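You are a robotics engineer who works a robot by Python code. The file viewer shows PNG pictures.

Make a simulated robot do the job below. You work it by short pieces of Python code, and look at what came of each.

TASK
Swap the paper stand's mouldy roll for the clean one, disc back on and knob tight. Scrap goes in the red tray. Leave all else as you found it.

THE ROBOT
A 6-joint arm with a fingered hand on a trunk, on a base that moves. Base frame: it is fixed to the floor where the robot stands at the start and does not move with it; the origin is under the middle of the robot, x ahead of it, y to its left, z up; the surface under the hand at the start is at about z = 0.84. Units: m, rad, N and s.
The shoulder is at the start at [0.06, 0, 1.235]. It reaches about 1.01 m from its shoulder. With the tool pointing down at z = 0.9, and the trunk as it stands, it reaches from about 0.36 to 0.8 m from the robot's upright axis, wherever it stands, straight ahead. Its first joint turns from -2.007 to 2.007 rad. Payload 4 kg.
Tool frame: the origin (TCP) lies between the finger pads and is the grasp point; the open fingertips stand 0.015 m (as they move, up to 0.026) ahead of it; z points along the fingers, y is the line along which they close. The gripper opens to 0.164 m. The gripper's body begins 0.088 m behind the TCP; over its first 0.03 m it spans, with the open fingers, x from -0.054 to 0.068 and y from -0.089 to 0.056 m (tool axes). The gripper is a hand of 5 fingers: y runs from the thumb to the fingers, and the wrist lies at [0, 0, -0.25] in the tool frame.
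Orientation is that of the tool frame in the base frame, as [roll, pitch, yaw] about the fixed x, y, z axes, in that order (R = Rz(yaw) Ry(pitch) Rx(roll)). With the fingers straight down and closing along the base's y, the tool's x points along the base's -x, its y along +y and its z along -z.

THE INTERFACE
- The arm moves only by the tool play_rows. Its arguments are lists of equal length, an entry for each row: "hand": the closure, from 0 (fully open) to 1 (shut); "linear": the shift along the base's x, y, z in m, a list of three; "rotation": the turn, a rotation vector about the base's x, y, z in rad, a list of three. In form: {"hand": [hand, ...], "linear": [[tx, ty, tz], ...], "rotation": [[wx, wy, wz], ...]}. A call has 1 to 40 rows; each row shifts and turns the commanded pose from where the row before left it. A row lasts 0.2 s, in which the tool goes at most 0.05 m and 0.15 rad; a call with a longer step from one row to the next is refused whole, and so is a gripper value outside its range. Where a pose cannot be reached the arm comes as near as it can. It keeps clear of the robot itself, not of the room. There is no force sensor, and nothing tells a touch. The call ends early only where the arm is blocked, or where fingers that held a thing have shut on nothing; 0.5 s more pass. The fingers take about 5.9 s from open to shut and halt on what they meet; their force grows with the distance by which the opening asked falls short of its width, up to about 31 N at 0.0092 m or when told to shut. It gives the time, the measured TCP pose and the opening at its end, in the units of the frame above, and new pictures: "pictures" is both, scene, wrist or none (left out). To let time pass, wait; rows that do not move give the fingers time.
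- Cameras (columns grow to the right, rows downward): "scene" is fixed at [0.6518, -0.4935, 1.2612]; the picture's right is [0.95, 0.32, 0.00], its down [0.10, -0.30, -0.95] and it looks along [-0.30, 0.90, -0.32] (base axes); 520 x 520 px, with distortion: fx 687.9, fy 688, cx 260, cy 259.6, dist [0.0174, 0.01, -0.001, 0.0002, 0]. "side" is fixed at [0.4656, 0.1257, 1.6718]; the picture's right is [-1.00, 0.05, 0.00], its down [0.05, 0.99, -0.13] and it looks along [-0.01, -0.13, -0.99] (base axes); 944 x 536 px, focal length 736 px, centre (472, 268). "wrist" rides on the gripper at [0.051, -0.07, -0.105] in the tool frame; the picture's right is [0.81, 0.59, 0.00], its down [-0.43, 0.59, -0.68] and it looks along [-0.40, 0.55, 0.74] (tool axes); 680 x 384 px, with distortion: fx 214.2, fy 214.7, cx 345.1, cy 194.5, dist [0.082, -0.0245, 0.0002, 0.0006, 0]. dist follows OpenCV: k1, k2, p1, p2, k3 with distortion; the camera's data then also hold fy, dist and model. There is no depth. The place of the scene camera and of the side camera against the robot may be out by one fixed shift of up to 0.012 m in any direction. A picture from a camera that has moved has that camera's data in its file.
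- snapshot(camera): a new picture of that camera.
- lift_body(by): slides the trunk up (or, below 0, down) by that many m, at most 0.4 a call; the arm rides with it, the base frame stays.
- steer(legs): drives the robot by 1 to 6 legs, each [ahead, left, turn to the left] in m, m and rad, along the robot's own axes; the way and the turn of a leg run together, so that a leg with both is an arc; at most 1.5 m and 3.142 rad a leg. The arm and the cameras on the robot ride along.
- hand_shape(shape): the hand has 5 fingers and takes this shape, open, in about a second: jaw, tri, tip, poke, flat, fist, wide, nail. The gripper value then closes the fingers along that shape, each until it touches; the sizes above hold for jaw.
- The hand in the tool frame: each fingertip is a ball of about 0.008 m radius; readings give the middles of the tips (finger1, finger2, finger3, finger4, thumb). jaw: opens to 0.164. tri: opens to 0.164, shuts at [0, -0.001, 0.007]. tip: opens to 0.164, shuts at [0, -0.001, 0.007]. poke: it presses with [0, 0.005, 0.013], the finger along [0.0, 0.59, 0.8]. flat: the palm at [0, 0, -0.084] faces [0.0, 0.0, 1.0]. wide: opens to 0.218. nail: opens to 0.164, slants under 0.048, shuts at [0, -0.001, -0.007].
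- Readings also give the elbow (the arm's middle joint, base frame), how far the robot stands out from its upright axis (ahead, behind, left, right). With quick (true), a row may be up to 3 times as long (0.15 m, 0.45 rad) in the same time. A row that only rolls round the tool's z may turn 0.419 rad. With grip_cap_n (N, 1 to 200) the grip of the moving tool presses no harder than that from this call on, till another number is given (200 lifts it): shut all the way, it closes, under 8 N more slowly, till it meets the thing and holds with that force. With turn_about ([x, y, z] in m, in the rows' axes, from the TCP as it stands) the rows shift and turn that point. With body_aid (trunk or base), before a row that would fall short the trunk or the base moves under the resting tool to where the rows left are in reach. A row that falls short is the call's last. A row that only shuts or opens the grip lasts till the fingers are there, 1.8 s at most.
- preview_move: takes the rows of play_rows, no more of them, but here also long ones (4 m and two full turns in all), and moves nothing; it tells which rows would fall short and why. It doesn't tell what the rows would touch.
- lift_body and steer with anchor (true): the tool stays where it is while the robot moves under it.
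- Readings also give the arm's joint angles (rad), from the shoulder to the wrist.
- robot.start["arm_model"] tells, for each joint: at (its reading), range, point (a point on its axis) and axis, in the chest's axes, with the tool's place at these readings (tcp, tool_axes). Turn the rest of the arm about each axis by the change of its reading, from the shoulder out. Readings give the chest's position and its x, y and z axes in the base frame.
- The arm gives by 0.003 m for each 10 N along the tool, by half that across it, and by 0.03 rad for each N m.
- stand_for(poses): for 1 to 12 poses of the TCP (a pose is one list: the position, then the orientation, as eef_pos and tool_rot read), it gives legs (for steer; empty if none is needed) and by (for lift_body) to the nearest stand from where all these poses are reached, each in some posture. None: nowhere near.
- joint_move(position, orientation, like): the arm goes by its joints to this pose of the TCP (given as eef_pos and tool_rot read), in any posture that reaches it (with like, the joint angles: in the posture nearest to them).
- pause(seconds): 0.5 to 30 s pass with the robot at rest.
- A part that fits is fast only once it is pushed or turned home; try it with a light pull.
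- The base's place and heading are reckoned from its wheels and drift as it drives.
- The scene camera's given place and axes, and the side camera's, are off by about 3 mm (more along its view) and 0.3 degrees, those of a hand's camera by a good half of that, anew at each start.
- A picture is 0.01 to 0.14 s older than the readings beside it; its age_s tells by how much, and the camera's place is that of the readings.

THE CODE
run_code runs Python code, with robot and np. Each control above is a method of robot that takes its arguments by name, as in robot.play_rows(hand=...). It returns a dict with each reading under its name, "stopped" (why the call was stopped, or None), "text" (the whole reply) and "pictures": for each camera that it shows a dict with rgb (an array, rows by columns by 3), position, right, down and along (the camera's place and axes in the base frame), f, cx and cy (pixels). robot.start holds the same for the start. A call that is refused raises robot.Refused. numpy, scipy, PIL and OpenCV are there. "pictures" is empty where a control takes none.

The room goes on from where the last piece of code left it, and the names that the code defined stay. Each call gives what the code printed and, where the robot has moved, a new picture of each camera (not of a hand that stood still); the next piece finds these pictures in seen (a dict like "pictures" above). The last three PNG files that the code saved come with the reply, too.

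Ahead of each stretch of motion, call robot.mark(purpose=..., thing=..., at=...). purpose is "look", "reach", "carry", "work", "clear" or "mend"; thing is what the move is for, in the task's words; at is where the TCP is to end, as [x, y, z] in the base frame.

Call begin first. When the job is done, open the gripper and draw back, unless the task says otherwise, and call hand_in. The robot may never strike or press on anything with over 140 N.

Request:
begin()

```text
The code runs in /workdir/runs/start0.
clock: 0.0
eef_pos: [0.5094, 0.0199, 1.1366]
tool_rot: [-3.139, -0.003, -3.141]
grip_width: 0.1639
shape: jaw
fingertips: [[0.0853, -0.0277, 0.0074], [0.0531, 0.0726, 0.007], [-0.0524, 0.0728, 0.0072], [-0.0845, -0.0285, 0.0072], [0.0002, -0.0898, 0.0074]]
joint angles: [-0.042, 0.147, 0.0, 2.012, 0.0, 0.984, -1.529]
elbow: [0.1514, 0.0058, 1.5792]
trunk travel left (down, up): [-0.763, 0.227]
robot x, y, heading: [0.0034, -0.0012, -0.002]
stands out: [0.605, 0.308, 0.308, 0.308]
chest position: [0.0012, 0.001, 1.2356]
chest axes: [[1.0, 0.0, -0.001], [0.0, 1.0, -0.0009], [0.001, 0.0009, 1.0]]
at 0 s; pictures: scene, wrist, side
```

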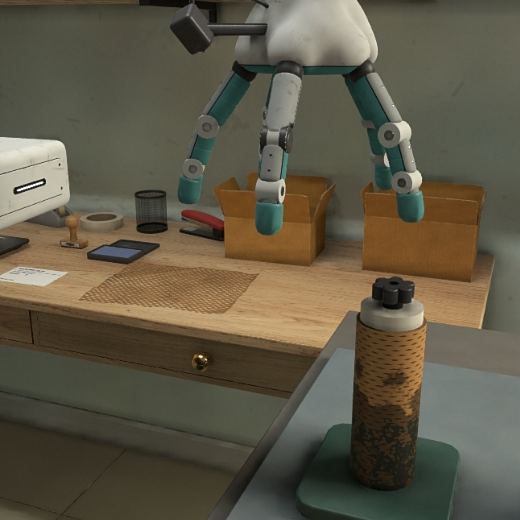

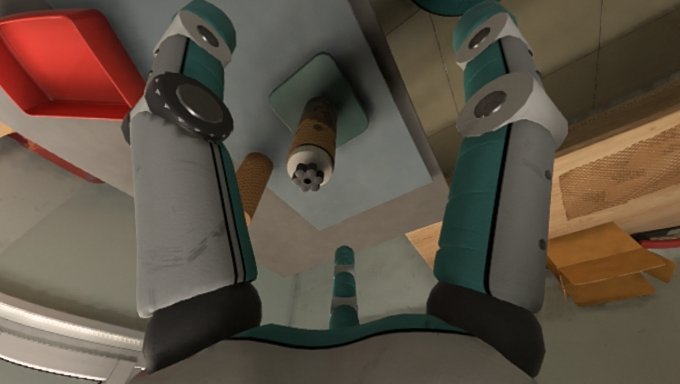

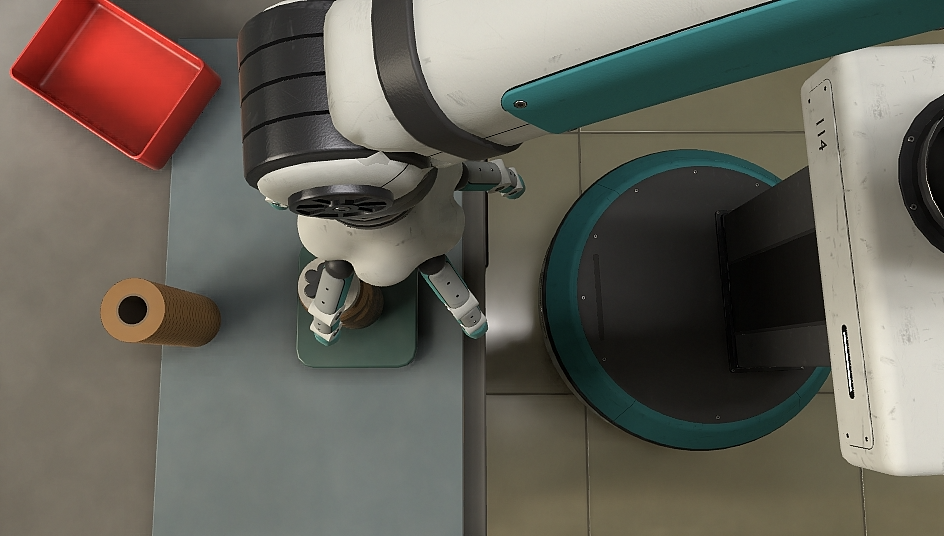

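```python
import cv2, json
from PIL import Image
S=robot.start
for k,v in S.items():
    if k not in('pictures','text'): print(k,v)
P0=S['pictures']
for n,p in P0.items():
    print(n,{k:v for k,v in p.items() if k!='rgb'})
def crop(p,x0,y0,x1,y1,s,name):
    im=Image.fromarray(np.asarray(p['rgb']).astype(np.uint8)).crop((x0,y0,x1,y1)).resize(((x1-x0)*s,(y1-y0)*s),Image.BICUBIC)
    im.save(name)
crop(P0['scene'],280,260,480,520,4,'a.png')
crop(P0['side'],80,220,440,390,4,'b.png')
crop(P0['wrist'],220,40,400,240,5,'c.png')
```

```text
stopped None
clock 0.0
eef_pos [0.5094, 0.0199, 1.1366]
tool_rot [-3.139, -0.003, -3.141]
grip_width 0.1639
shape jaw
fingertips [[0.0853, -0.0277, 0.0074], [0.0531, 0.0726, 0.007], [-0.0524, 0.0728, 0.0072], [-0.0845, -0.0285, 0.0072], [0.0002, -0.0898, 0.0074]]
joint angles [-0.042, 0.147, 0.0, 2.012, 0.0, 0.984, -1.529]
elbow [0.1514, 0.0058, 1.5792]
trunk travel left (down, up) [-0.763, 0.227]
robot x, y, heading [0.0034, -0.0012, -0.002]
stands out [0.605, 0.308, 0.308, 0.308]
chest position [0.0012, 0.001, 1.2356]
chest axes [[1.0, 0.0, -0.001], [0.0, 1.0, -0.0009], [0.001, 0.0009, 1.0]]
arm_model {'at': [-0.04171, 0.14608, 0.0, 2.01184, -0.00017, 0.98384, -1.52891], 'range': [[-1.95477, 1.95477], [-0.31416, 2.70526], [0.0, 0.0], [0.03491, 2.56563], [-2.86234, 2.86234], [-1.41372, 1.41372], [-3.00197, 3.00197]], 'point': [[0.0588, -0.001, -0.0996], [0.0587, -0.0011, 0.0004], [0.074, -0.0006, 0.1051], [0.1481, 0.0023, 0.3438], [0.2774, 0.0078, 0.3047], [0.5062, 0.0175, 0.1527], [0.5062, 0.0175, 0.0827]], 'axis': [[0.001, 0.0009, -1.0], [-0.0417, 0.9991, 0.0009], [0.0, 0.0, 0.0], [-0.0417, 0.9991, 0.0009], [0.8324, 0.0353, -0.553], [-0.0418, 0.9991, 0.0008], [0.001, 0.0008, -1.0]], 'slides': [False, False, False, False, False, False, False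], 'tcp': [0.5064, 0.0177, -0.0973], 'tool_axes': [[-1.0, 0.0, -0.001], [0.0, 1.0, 0.0008], [0.001, 0.0008, -1.0]]}
scene {'position': array([ 0.6518, -0.4935,  1.2612]), 'right': array([0.9486, 0.3166, 0.    ]), 'down': array([ 0.1001, -0.2998, -0.9487]), 'along': array([-0.3004,  0.8999, -0.3161]), 'f': 687.9, 'cx': 260.0, 'cy': 259.6, 'fy': 688.0, 'dist': array([ 0.0174,  0.01  , -0.001 ,  0.0002,  0.    ]), 'model': 'radial', 'age_s': 0.031}
wrist {'position': array([ 0.4584, -0.0488,  1.2421]), 'right': array([-8.088e-01,  5.881e-01,  3.000e-04]), 'down': array([0.433 , 0.5951, 0.677 ]), 'along': array([ 0.3979,  0.5477, -0.736 ]), 'f': 214.2, 'cx': 345.1, 'cy': 194.5, 'fy': 214.7, 'dist': array([ 0.082 , -0.0245,  0.0002,  0.0006,  0.    ]), 'model': 'radial', 'age_s': 0.052}
side {'position': array([0.4656, 0.1257, 1.6718]), 'right': array([-0.9987,  0.0502,  0.    ]), 'down': array([ 0.0497,  0.99  , -0.1317]), 'along': array([-0.0066, -0.1316, -0.9913]), 'f': 736.3, 'cx': 472.0, 'cy': 268.0, 'age_s': 0.037}
at 0 s; pictures: a.png, b.png, c.png
```

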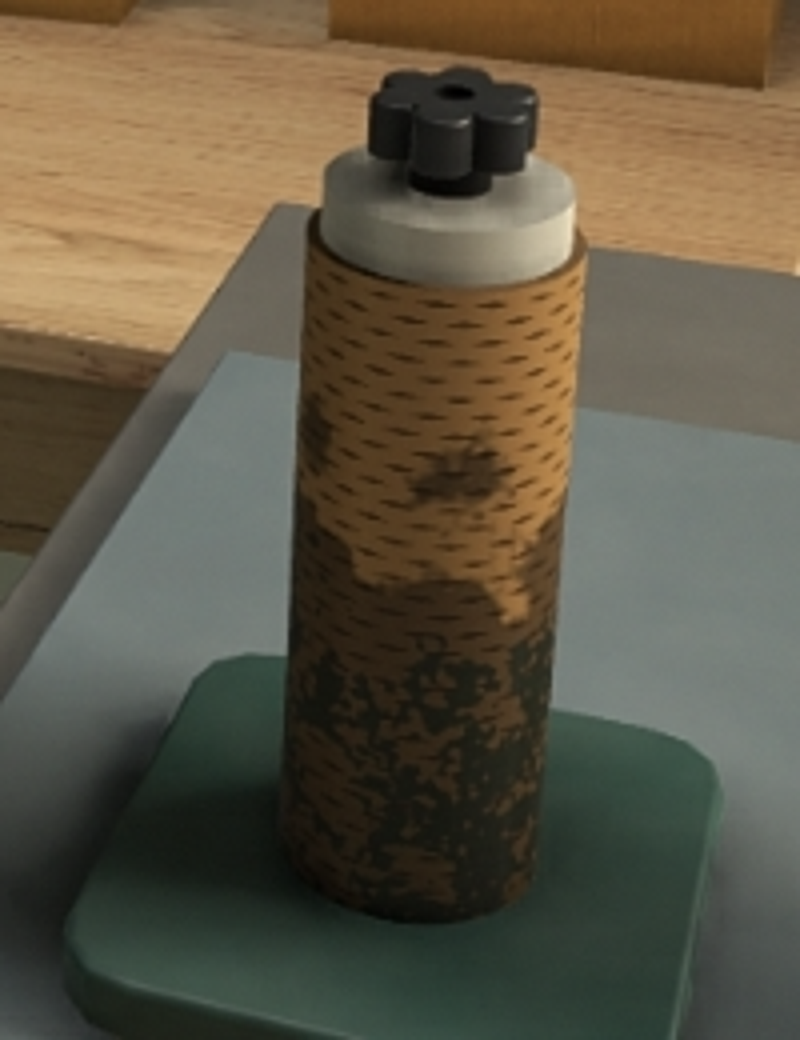

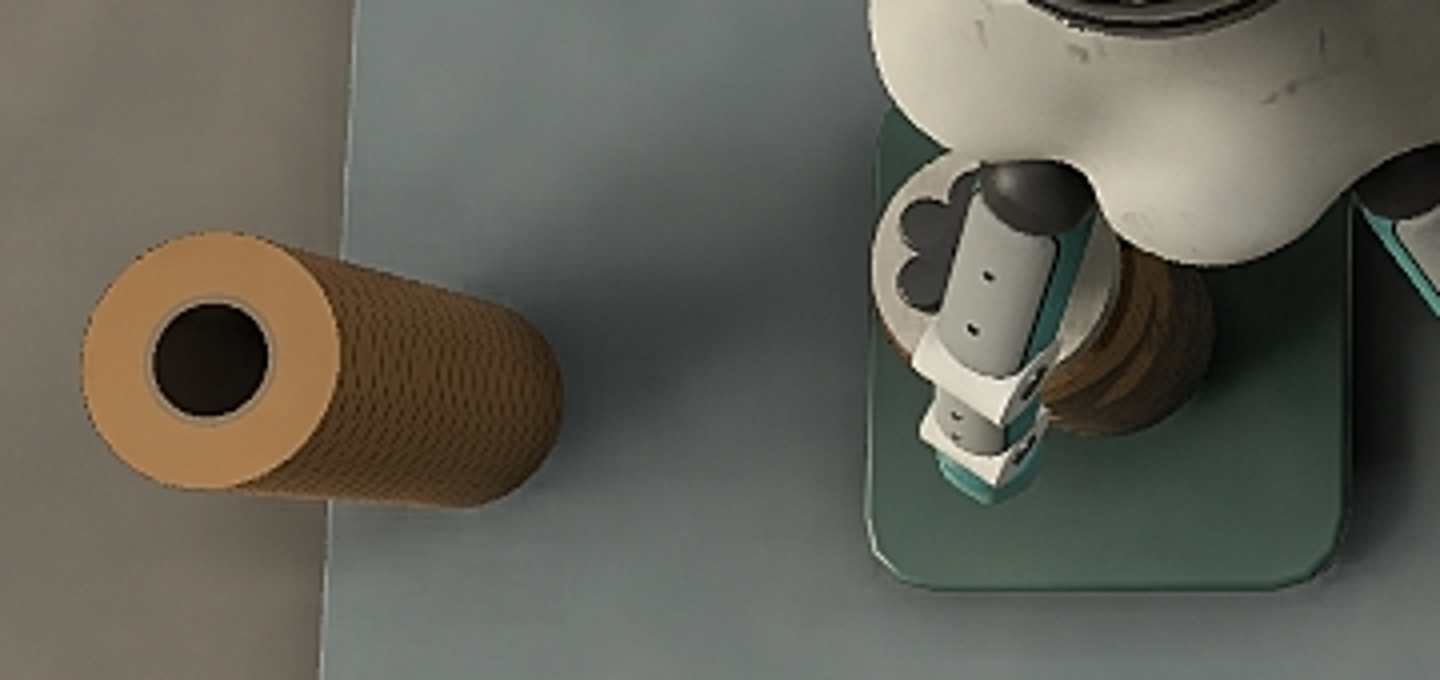

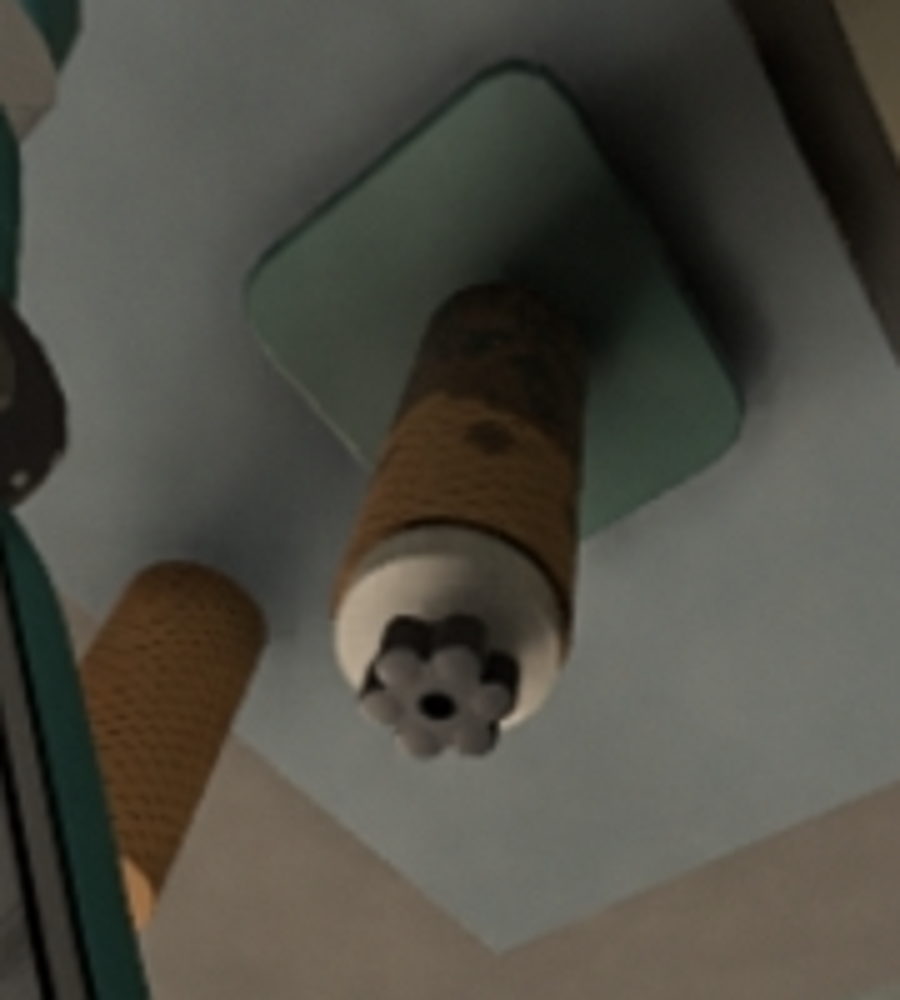

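```python
from scipy.spatial.transform import Rotation as Rot
from scipy.optimize import least_squares
def KD(p):
    K=np.array([[p['f'],0,p['cx']],[0,p.get('fy',p['f']),p['cy']],[0,0,1.]])
    D=np.array(p.get('dist',np.zeros(5)),float)
    return K,D
def axes(p): return np.array([p['right'],p['down'],p['along']],float)
def ray(p,u,v):
    K,D=KD(p)
    x=cv2.undistortPointsIter(np.array([[[u,v]]],float),K,D,None,None,(cv2.TERM_CRITERIA_COUNT|cv2.TERM_CRITERIA_EPS,100,1e-9))[0,0]
    d=axes(p).T@np.array([x[0],x[1],1.]); return np.array(p['position'],float),d/np.linalg.norm(d)
def proj(p,X):
    X=np.atleast_2d(np.array(X,float)); K,D=KD(p)
    c=(X-p['position'])@axes(p).T
    return cv2.projectPoints(c,np.zeros(3),np.zeros(3),K,D)[0][:,0]
def onz(p,u,v,z):
    o,d=ray(p,u,v); return o+d*(z-o[2])/d[2]
def tri(*obs):
    A=np.zeros((3,3));b=np.zeros(3);R=[]
    for p,u,v in obs:
        o,d=ray(p,u,v);M=np.eye(3)-np.outer(d,d);A+=M;b+=M@o;R.append((o,M))
    X=np.linalg.solve(A,b); return X,[np.round(M@(o-X),4) for o,M in R]
np.set_printoptions(precision=4,suppress=True)
sc,wr,sd=P0['scene'],P0['wrist'],P0['side']
# continuous px (edge origin) -> minus .5 unknown
print('knob top',tri((sc,280+455/4,260+92/4),(wr,220+437/5,40+706/5)))
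print('mat corner',tri((sc,280+228/4,260+351/4),(wr,220+497/5,40+953/5)))
print('mat corner2',tri((sc,280+228/4,260+351/4),(wr,432,181)))
for z in(0.84,0.85,1.0,1.01,1.02,1.03,1.04):
    print(z,'clean top',onz(sd,80+211/4,220+360/4,z),'clean bot',onz(sd,80+460/4,220+405/4,z),'disc',onz(sd,80+995/4,220+265/4,z),'base',onz(sd,80+1110/4,220+335/4,z))
```

```text
knob top (array([0.5842, 0.05  , 1.0589]), [array([0.0031, 0.0014, 0.0028]), array([-0.0031, -0.0014, -0.0028])])
mat corner (array([0.5683, 0.0593, 1.0505]), [array([-0.0229, -0.027 , -0.0459]), array([0.0229, 0.027 , 0.0459])])
mat corner2 (array([0.4845, 0.317 , 0.8636]), [array([0.0031, 0.0013, 0.0015]), array([-0.0031, -0.0013, -0.0015])])
0.84 clean top [0.8457 0.0439 0.84  ] clean bot [0.7754 0.0601 0.84  ] disc [0.6236 0.028  0.84  ] base [0.5916 0.0495 0.84  ]
0.85 clean top [0.8411 0.0449 0.85  ] clean bot [0.7716 0.0609 0.85  ] disc [0.6217 0.0292 0.85  ] base [0.5901 0.0505 0.85  ]
1.0 clean top [0.7726 0.0596 1.    ] clean bot [0.7158 0.0727 1.    ] disc [0.5932 0.0468 1.    ] base [0.5674 0.0642 1.    ]
1.01 clean top [0.768  0.0606 1.01  ] clean bot [0.7121 0.0735 1.01  ] disc [0.5913 0.048  1.01  ] base [0.5658 0.0651 1.01  ]
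1.02 clean top [0.7634 0.0616 1.02  ] clean bot [0.7083 0.0743 1.02  ] disc [0.5894 0.0491 1.02  ] base [0.5643 0.066  1.02  ]
1.03 clean top [0.7589 0.0626 1.03  ] clean bot [0.7046 0.0751 1.03  ] disc [0.5875 0.0503 1.03  ] base [0.5628 0.0669 1.03  ]
1.04 clean top [0.7543 0.0635 1.04  ] clean bot [0.7009 0.0759 1.04  ] disc [0.5856 0.0515 1.04  ] base [0.5613 0.0679 1.04  ]
at 0 s; pictures: none, as the robot has not moved
```

```python
from PIL import ImageDraw
def Rt(r): return Rot.from_euler('xyz',r['tool_rot']).as_matrix()
def tips(r): return np.array(r['eef_pos'])+np.array(r['fingertips'])@Rt(r).T
def circ(c,r,n=72):
    a=np.linspace(0,2*np.pi,n); return np.c_[c[0]+r*np.cos(a),c[1]+r*np.sin(a),np.full(n,c[2])]
def ball(p,c,r=0.008):
    d=np.array(c)-p['position'];d/=np.linalg.norm(d);a=np.cross(d,[0.3,0.2,1]);a/=np.linalg.norm(a);b=np.cross(d,a)
    t=np.linspace(0,2*np.pi,40);return c+r*(np.outer(np.cos(t),a)+np.outer(np.sin(t),b))
def view(p,box,s,name=None,curves=(),pts=(),gamma=1.0):
    x0,y0,x1,y1=[int(round(v)) for v in box]
    a=(255*(np.asarray(p['rgb'])/255.)**gamma).astype(np.uint8)
    im=Image.fromarray(a).crop((x0,y0,x1,y1)).resize(((x1-x0)*s,(y1-y0)*s),Image.BICUBIC)
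    d=ImageDraw.Draw(im)
    for c in curves:
        uv=(proj(p,c)-[x0,y0])*s
        for u,v in uv: d.ellipse([u-1,v-1,u+1,v+1],fill=(255,0,255))
    for c in pts:
        u,v=((proj(p,c)-[x0,y0])*s)[0]
        d.line([u-6,v,u+6,v],fill=(255,255,0));d.line([u,v-6,u,v+6],fill=(255,255,0))
    if name: im.save(name)
    return im
T=tips(S);print(T)
view(sc,(160,140,440,250),5,'a.png',[ball(sc,t) for t in T])
view(sd,(250,150,540,360),5,'b.png',[ball(sd,t) for t in T])
view(wr,(130,0,560,300),3,'c.png',[ball(wr,t) for t in T])
```

```text
[[ 0.4241 -0.0079  1.1295]
 [ 0.4562  0.0925  1.1296]
 [ 0.5617  0.0927  1.1291]
 [ 0.5939 -0.0086  1.1292]
 [ 0.5092 -0.0699  1.1294]]
at 0 s; pictures: a.png, b.png, c.png
```

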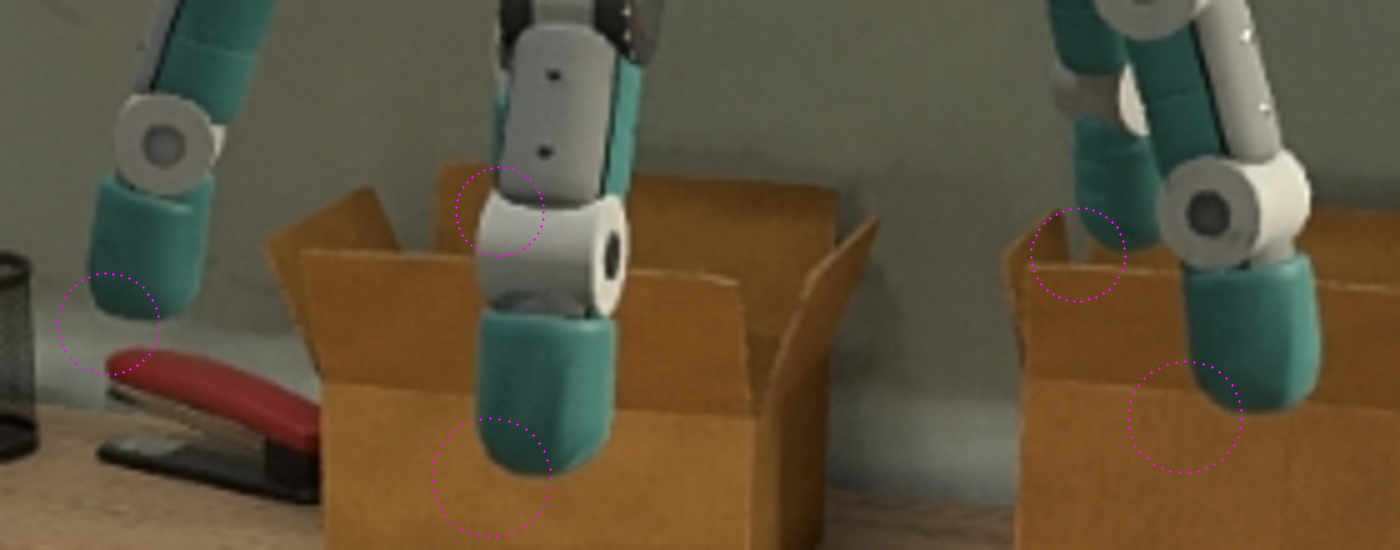

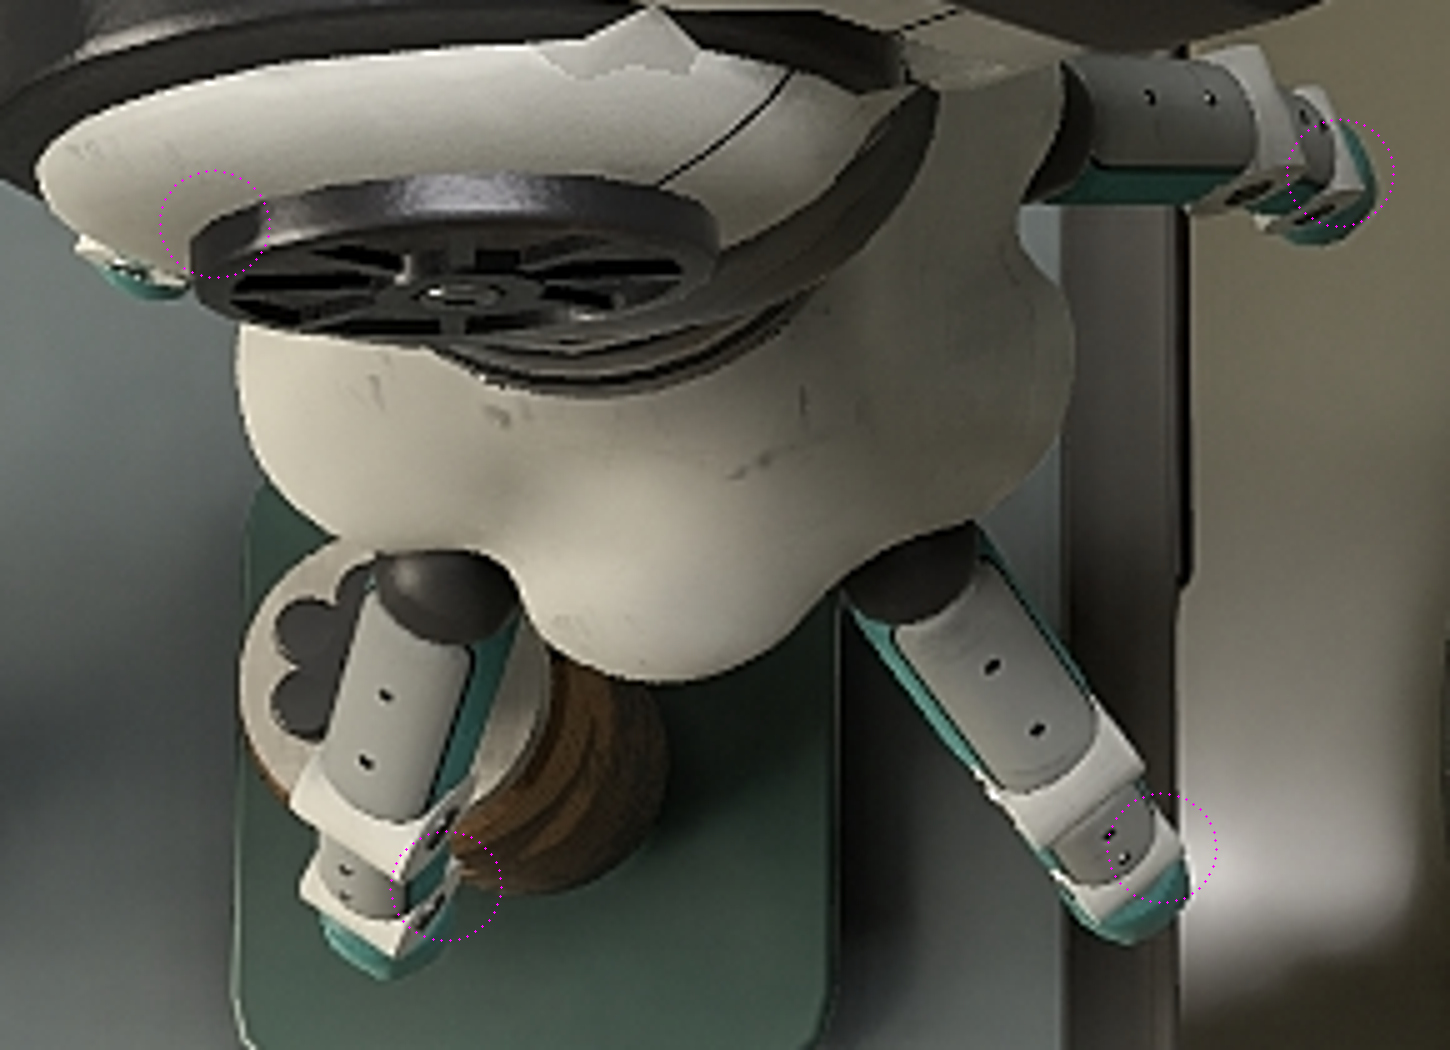

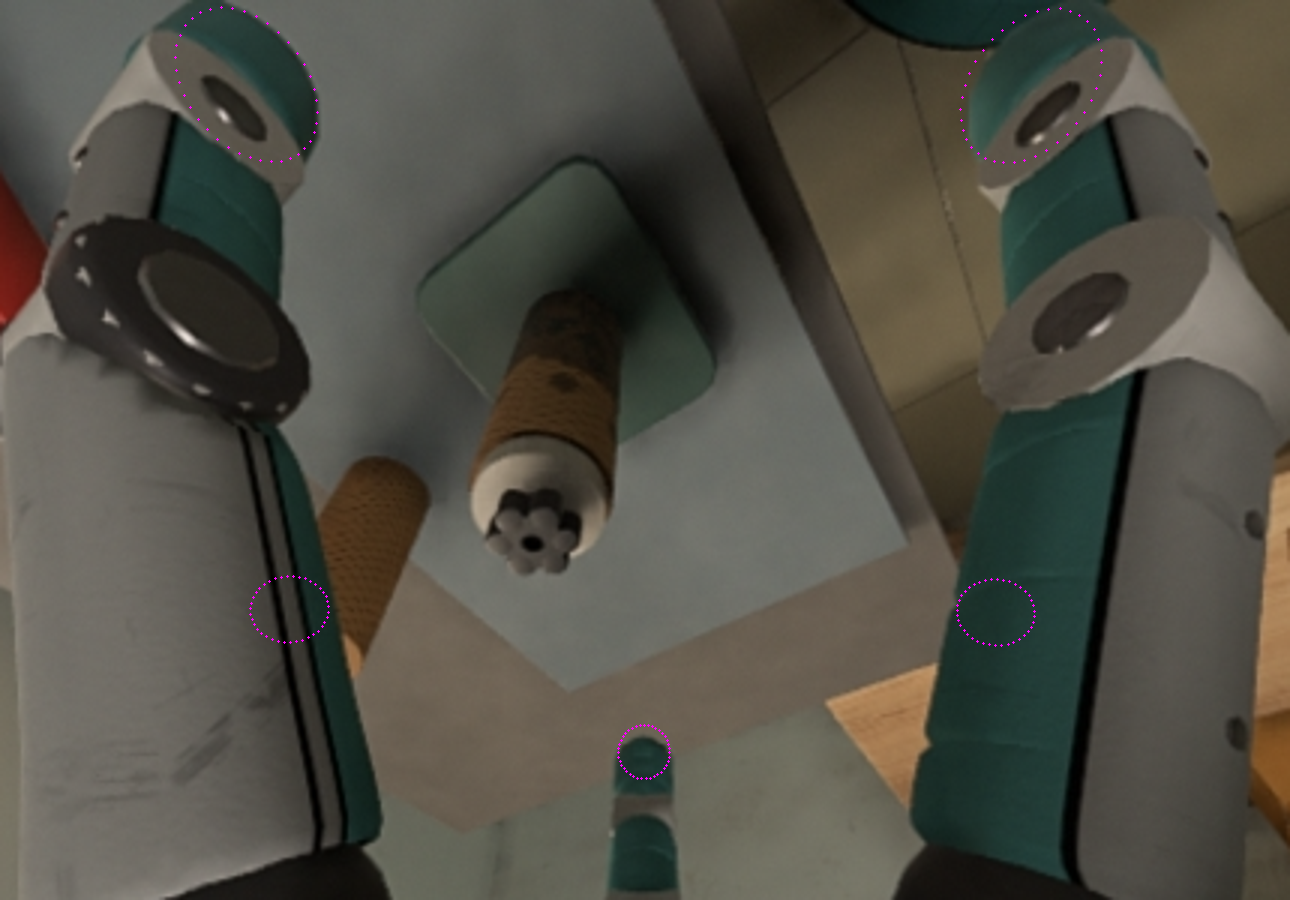

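```python
view(sd,(0,0,250,190),5,'a.png',gamma=0.9)
view(wr,(0,0,170,170),6,'b.png',gamma=0.8)
i1=view(sc,(350,265,440,345),10,gamma=0.6); i2=view(wr,(280,135,340,201),12,gamma=0.6)
def hcat(ims,name):
    W=sum(i.width for i in ims);H=max(i.height for i in ims);o=Image.new('RGB',(W,H));x=0
    for i in ims:o.paste(i,(x,0));x+=i.width
    o.save(name)
hcat([i1,i2],'c.png')
```

```text
at 0 s; pictures: a.png, b.png, c.png
```

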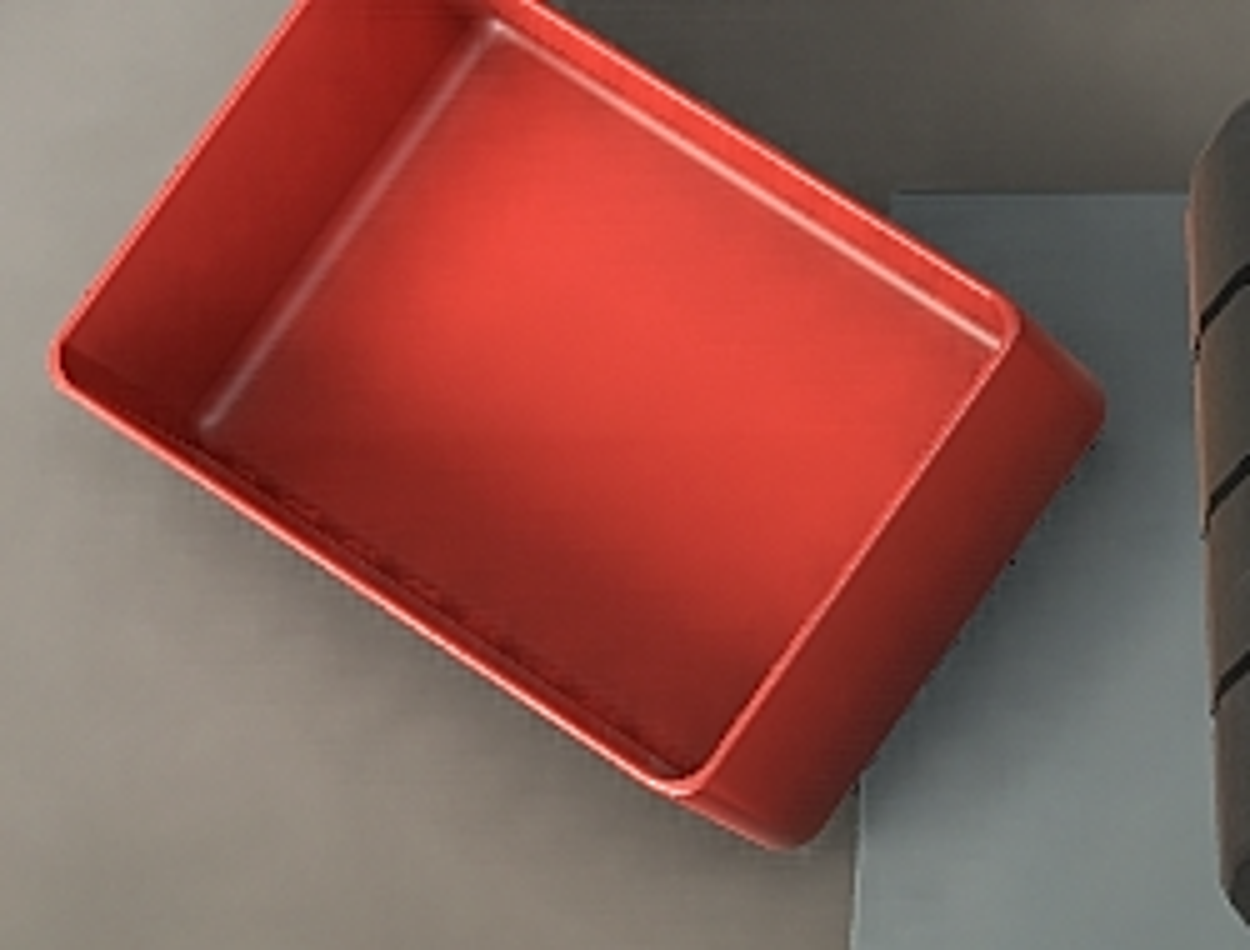

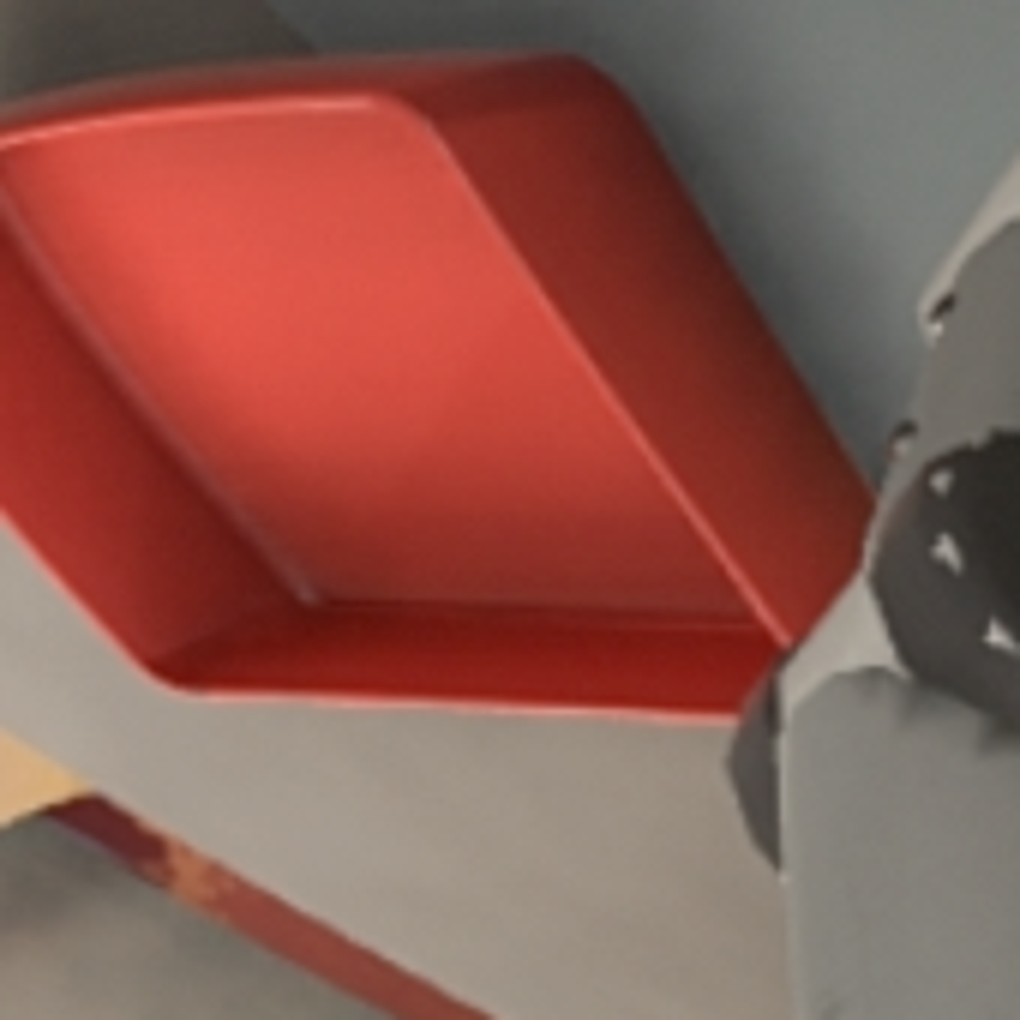

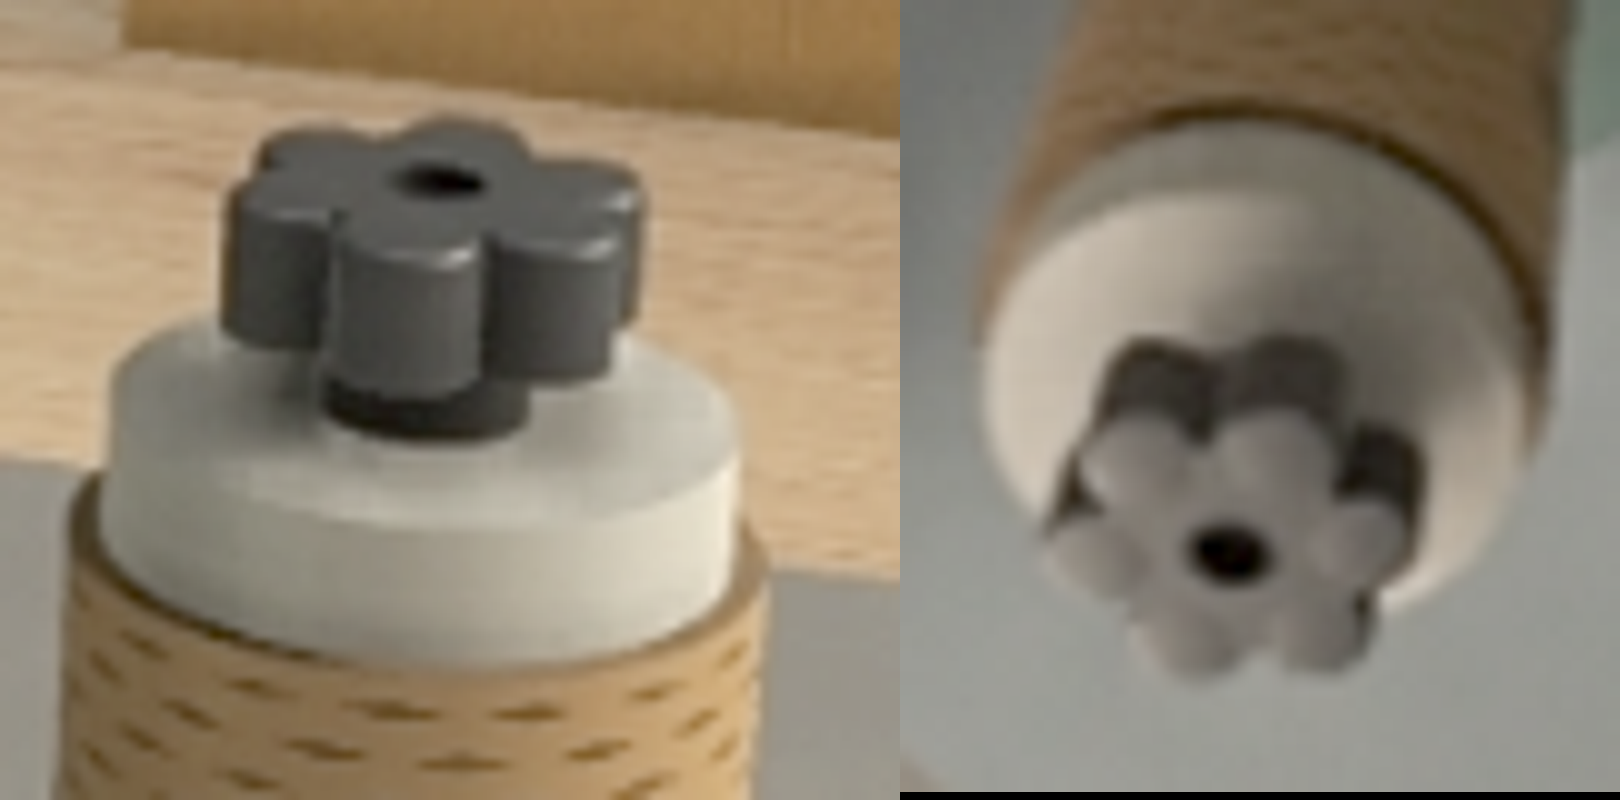

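```python
def adj(p,dp,dr):
    q=dict(p);R=Rot.from_rotvec(dr).as_matrix()
    q['position']=np.array(p['position'])+dp
    for k in('right','down','along'): q[k]=R@np.array(p[k])
    return q
s_=lambda u,v:(350+u/10,265+v/10); w_=lambda u,v:(280+(u-900)/12,135+v/12); d_=lambda u,v:(250+u/5,150+v/5)
lob={'sc':[s_(410,238),s_(548,228),s_(575,185),s_(465,143),s_(328,150),s_(295,193)],
     'wr':[w_(1140,462),w_(1278,462),w_(1358,545),w_(1318,630),w_(1187,630),w_(1102,555)],
     'sd':[d_(310,635),d_(307,703)]}
tipobs={'sc':{0:(160+145/5,140+270/5),4:(160+543/5,140+415/5),3:(160+1255/5,140+355/5),2:(160+1120/5,140+202/5)},
        'sd':{1:d_(1125,885),2:d_(385,920),0:d_(1318,183),3:d_(150,243)}}
free=[{'sc':(337,347.75),'wr':(130+906/3,543/3)}, # mat corner near-left
      {'sc':(280+277/4,260+204/4)},
      {'sd':(55/5,367/5),'wr':(160/6,686/6)}, # tray rim far-left
      {'sd':(1017/5,312/5),'wr':(405/6,104/6)}, # tray rim near-right
      {'sd':(205/5,430/5),'wr':(315/6,600/6)}] # tray floor far-left
free.pop(1)
def unpack(x):
    c=x[0:3]
    cams={'sc':adj(sc,c+x[3:6],x[6:9]),'sd':adj(sd,c+x[9:12],x[12:15]),'wr':adj(wr,x[15:18],x[18:21])}
    return cams
def res(x):
    cams=unpack(x);r=list(x[0:3]/.007)+list(x[3:6]/.0025)+list(x[6:9]/.004)+list(x[9:12]/.0025)+list(x[12:15]/.004)+list(x[15:18]/.0015)+list(x[18:21]/.003)
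    k=x[21:24];rl,ph=x[24:26];dz,dr=x[26:28];r+=[(dz-.002)/.002,dr/.002]
    L=k+rl*np.c_[np.cos(ph+np.arange(6)*np.pi/3),np.sin(ph+np.arange(6)*np.pi/3),np.zeros(6)]
    for n,o in lob.items():
        uv=proj(cams[n],L)
        for q in o:
            e=uv-q;r+=list(e[np.argmin((e**2).sum(1))]/.7)
    r+=list((proj(cams['sc'],k)[0]-s_(440,181))/.5)+list((proj(cams['wr'],k)[0]-w_(1230,553))/.5)
    for n,o in tipobs.items():
        for i,q in o.items():
            rad=T[i]-S['eef_pos'];rad[2]=0;rad/=np.linalg.norm(rad)
            r+=list((proj(cams[n],T[i]+[0,0,dz+(0.008 if n=='sd' else 0)]+dr*rad)[0]-q)/1.5)
    for j,o in enumerate(free):
        for n,q in o.items(): r+=list((proj(cams[n],x[28+3*j:31+3*j])[0]-q)/1.0)
    r+=[(x[30]-.841)/.005,(x[39]-x[30]-.003)/.003]
    return np.array(r)
x0=np.r_[np.zeros(21),.584,.05,1.055,.011,0.5,0,0,.48,.32,.84,.95,-.2,.9,.75,-.2,.9,.95,-.2,.845]
F=least_squares(res,x0,x_scale=.003);x=F.x
sig=np.sqrt(np.diag(np.linalg.inv(F.jac.T@F.jac)))
print(F.cost,x[:21].reshape(-1,3),x[21:28],sig[21:28],x[28:].reshape(-1,3),sep='\n')
CAL=x[:21].copy();cams=unpack(x);k=x[21:24]
def stack(k): return [circ(k,.0168),circ(k-[0,0,.011],.0168),circ(k-[0,0,.0185],.0255),circ(k-[0,0,.0305],.0255),circ(k-[0,0,.0305],.0285),circ([k[0],k[1],.856],.0285)]
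view(cams['sc'],(280,260,480,520),4,'a.png',stack(k));view(cams['sd'],(80,220,440,390),4,'b.png',stack(k));view(cams['wr'],(220,40,400,240),5,'c.png',stack(k))
```

```text
11.172741547695857
[[-0.0063 -0.004  -0.0032]
 [-0.001   0.0002 -0.0013]
 [-0.0045 -0.0015 -0.0013]
 [ 0.0002 -0.0007  0.0009]
 [ 0.0004 -0.0005 -0.0001]
 [-0.0005 -0.002  -0.0004]
 [-0.0013  0.0005  0.0009]]
[0.5809 0.047  1.054  0.0119 0.4661 0.0018 0.0012]
[0.0006 0.0007 0.0015 0.0002 0.0189 0.0014 0.0006]
[[ 0.4796  0.3277  0.8482]
 [ 0.9523 -0.2244  0.8921]
 [ 0.7335 -0.2175  0.91  ]
 [ 0.9433 -0.2253  0.85  ]]
at 0 s; pictures: a.png, b.png, c.png
```

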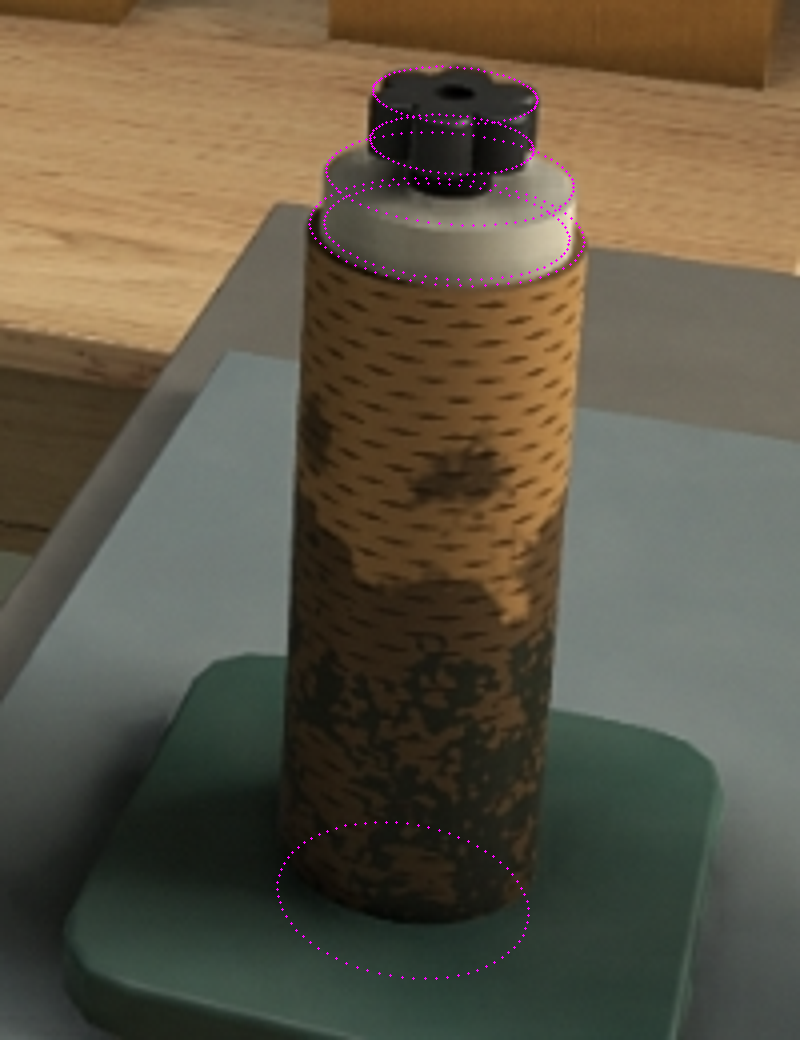

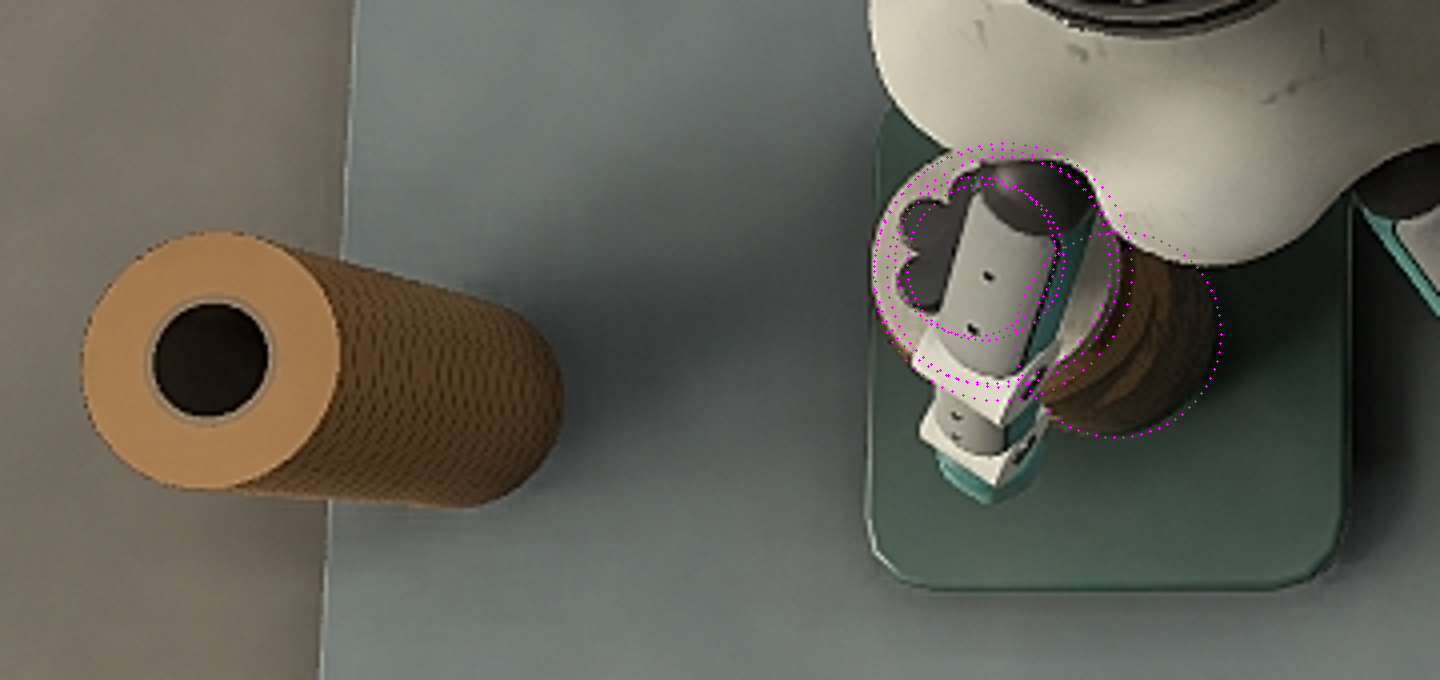

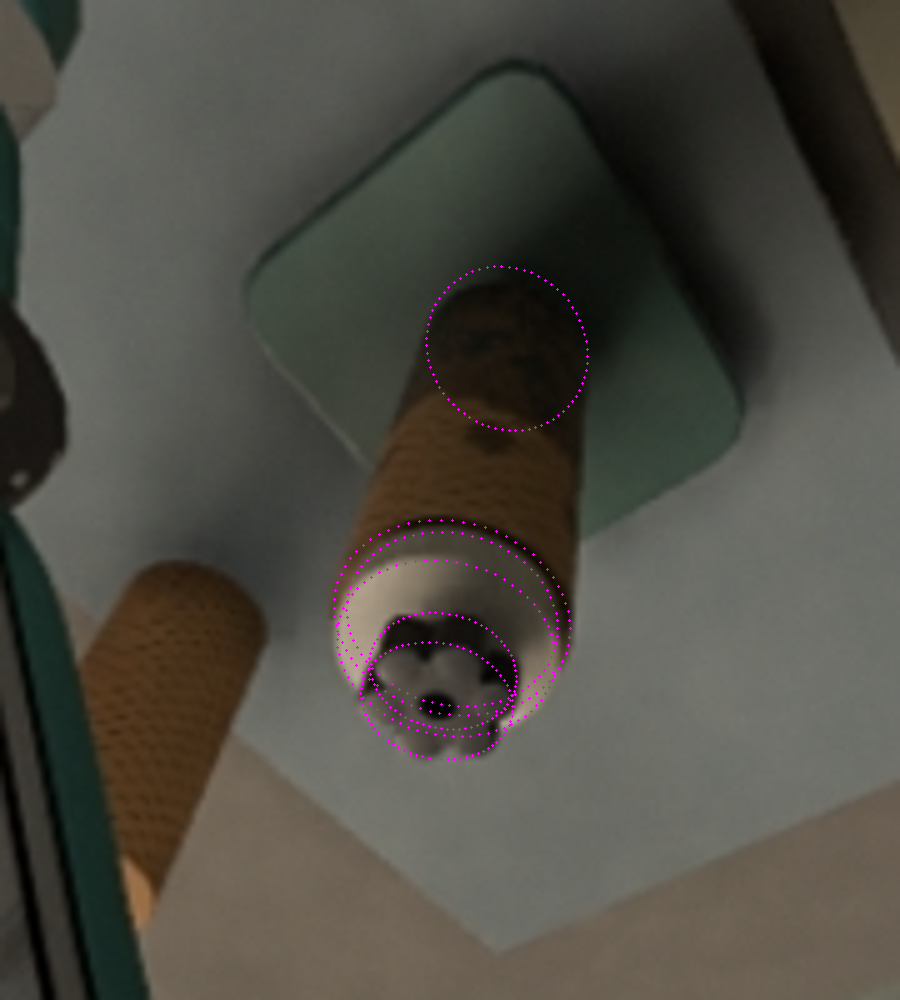

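```python
R0=np.diag([-1.,1,-1])
def Rz(a): return Rot.from_rotvec([0,0,a]).as_matrix()
LOG=[S]
class C: pass
C.p=np.array(S['eef_pos']);C.psi=0.0;C.h=0.0
def prof(n,ramp=2):
    w=np.minimum(np.minimum(np.arange(n)+1,n-np.arange(n))/(ramp+1.),1.);return w/w.sum()
def nrows(L,A,v,w,ramp=2):
    n=1
    while (prof(n,ramp).max()*L>v) or (prof(n,ramp).max()*A>w): n+=1
    return n
def show(r):
    print('stopped',r['stopped'],'t',r['clock'],'pos',r['eef_pos'],'rot',r['tool_rot'],'w',r['grip_width']);print(' q',r['joint angles'],'chest',r['chest position'],'base',r['robot x, y, heading']);print(' tips',r['fingertips'])
def play(lin,rot,hand,pictures='both',**kw):
    r=robot.play_rows(hand=[float(h) for h in hand],linear=np.array(lin,float).tolist(),rotation=np.array(rot,float).tolist(),pictures=pictures,**kw)
    C.p=C.p+np.sum(lin,0);C.psi+=np.sum(rot,0)[2];C.h=float(hand[-1]);LOG.append(r);show(r);return r
def rows(p=None,psi=None,h=None,v=.035,w=.148,n=None,ramp=2):
    p=C.p if p is None else np.array(p,float);psi=C.psi if psi is None else psi;h=C.h if h is None else h
    d=p-C.p;a=psi-C.psi
    n=n or nrows(np.linalg.norm(d),abs(a),v,w,ramp);f=prof(n,ramp)
    return np.outer(f,d),np.outer(f,[0,0,a]),C.h+(h-C.h)*np.arange(1,n+1)/n
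def prev(pts):
    lin=[];rot=[];p=C.p;a=C.psi
    for q in pts:
        lin.append(list(np.array(q[:3])-p));rot.append([0,0,q[3]-a]);p=np.array(q[:3]);a=q[3]
    r=robot.preview_move(hand=[C.h]*len(pts),linear=np.array(lin).tolist(),rotation=rot);print(r['text']);return r
prev([(.545,.033,1.12,-2.1),(.581,.047,1.095,-4.246),(.581,.047,1.063,-4.246),(.581,.047,1.063,-1.5),(.581,.047,1.063,1.4)])
prev([(.581,.047,1.0,0),(.581,.047,1.22,0),(.84,-.22,1.12,0),(.84,-.22,1.0,0)])
prev([(.76,.06,1.1,0),(.76,.06,0.99,0),(.76,.06,1.22,0),(.581,.047,1.22,0)])
prev([(.58,-.1,1.1,0),(.58,-.1,.86,0),(.58,.2,.86,0)])
```

```text
every row is in reach
fingertips at the last pose, as now bent (base frame): [[0.592, -0.043, 1.057], [0.498, 0.006, 1.057], [0.516, 0.11, 1.057], [0.621, 0.125, 1.057], [0.668, 0.03, 1.057]]
would fall short: row 3, 4 (row 3: joint 5 at its end (1 is at the shoulder); short by 0.121 m and 0.017 rad; no clear posture reaches the last pose from here; it does with the base 0.2 m ahead and 0.0 to the left; it does with the tool turned by [0.0, -0.524, 0.0] rad about the base axes; with body_aid the robot looks for a place from which the rows are in reach)
fingertips at the last pose, as now bent (base frame): [[0.753, -0.249, 0.994], [0.785, -0.148, 0.994], [0.891, -0.148, 0.994], [0.923, -0.249, 0.994], [0.838, -0.311, 0.994]]
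would fall short: row 3 (row 3: joint 5 at its end (1 is at the shoulder); short by 0.058 m and 0.0 rad; another posture of the arm reaches the last pose; with body_aid the robot looks for a place from which the rows are in reach)
fingertips at the last pose, as now bent (base frame): [[0.494, 0.018, 1.214], [0.526, 0.119, 1.214], [0.632, 0.119, 1.214], [0.664, 0.018, 1.214], [0.579, -0.044, 1.214]]
every row is in reach
fingertips at the last pose, as now bent (base frame): [[0.493, 0.171, 0.854], [0.525, 0.272, 0.854], [0.631, 0.272, 0.854], [0.663, 0.171, 0.854], [0.578, 0.109, 0.854]]
at 0 s; pictures: scene, wrist, side
```

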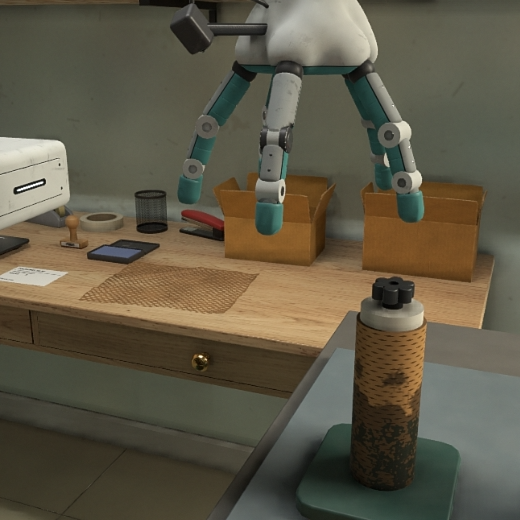

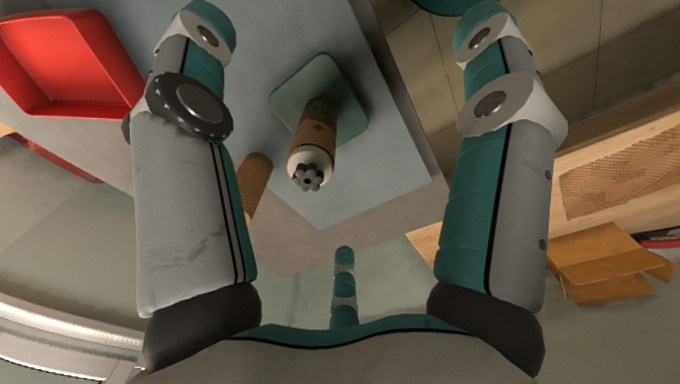

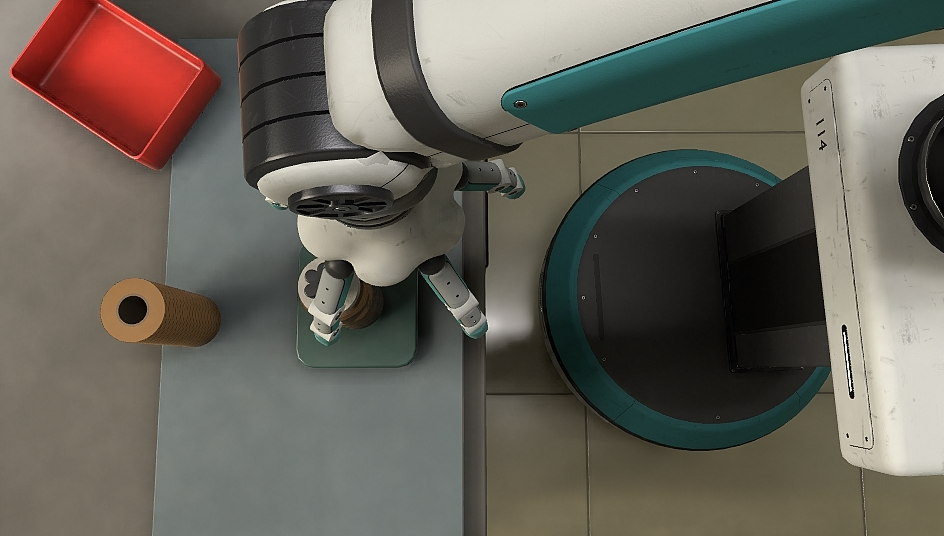

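```python
robot.mark(purpose='reach',thing='knob',at=[.581,.047,1.063])
r=play(*rows((.581,.047,1.092),-4.246,.55))
```

```text
stopped None t 7.5 pos [0.5788, 0.046, 1.0928] rot [-3.141, -0.002, -1.105] w 0.073
 q [-0.086, 0.382, 0.0, 1.81, -0.002, 0.948, 2.761] chest [0.0016, 0.0011, 1.2356] base [0.0034, -0.0012, -0.002]
 tips [[0.0418, -0.0133, 0.0059], [0.0259, 0.0362, 0.0067], [-0.0262, 0.0358, 0.0067], [-0.0424, -0.0141, 0.0063], [0.0, -0.0442, 0.0074]]
at 7 s; pictures: scene, wrist, side
```

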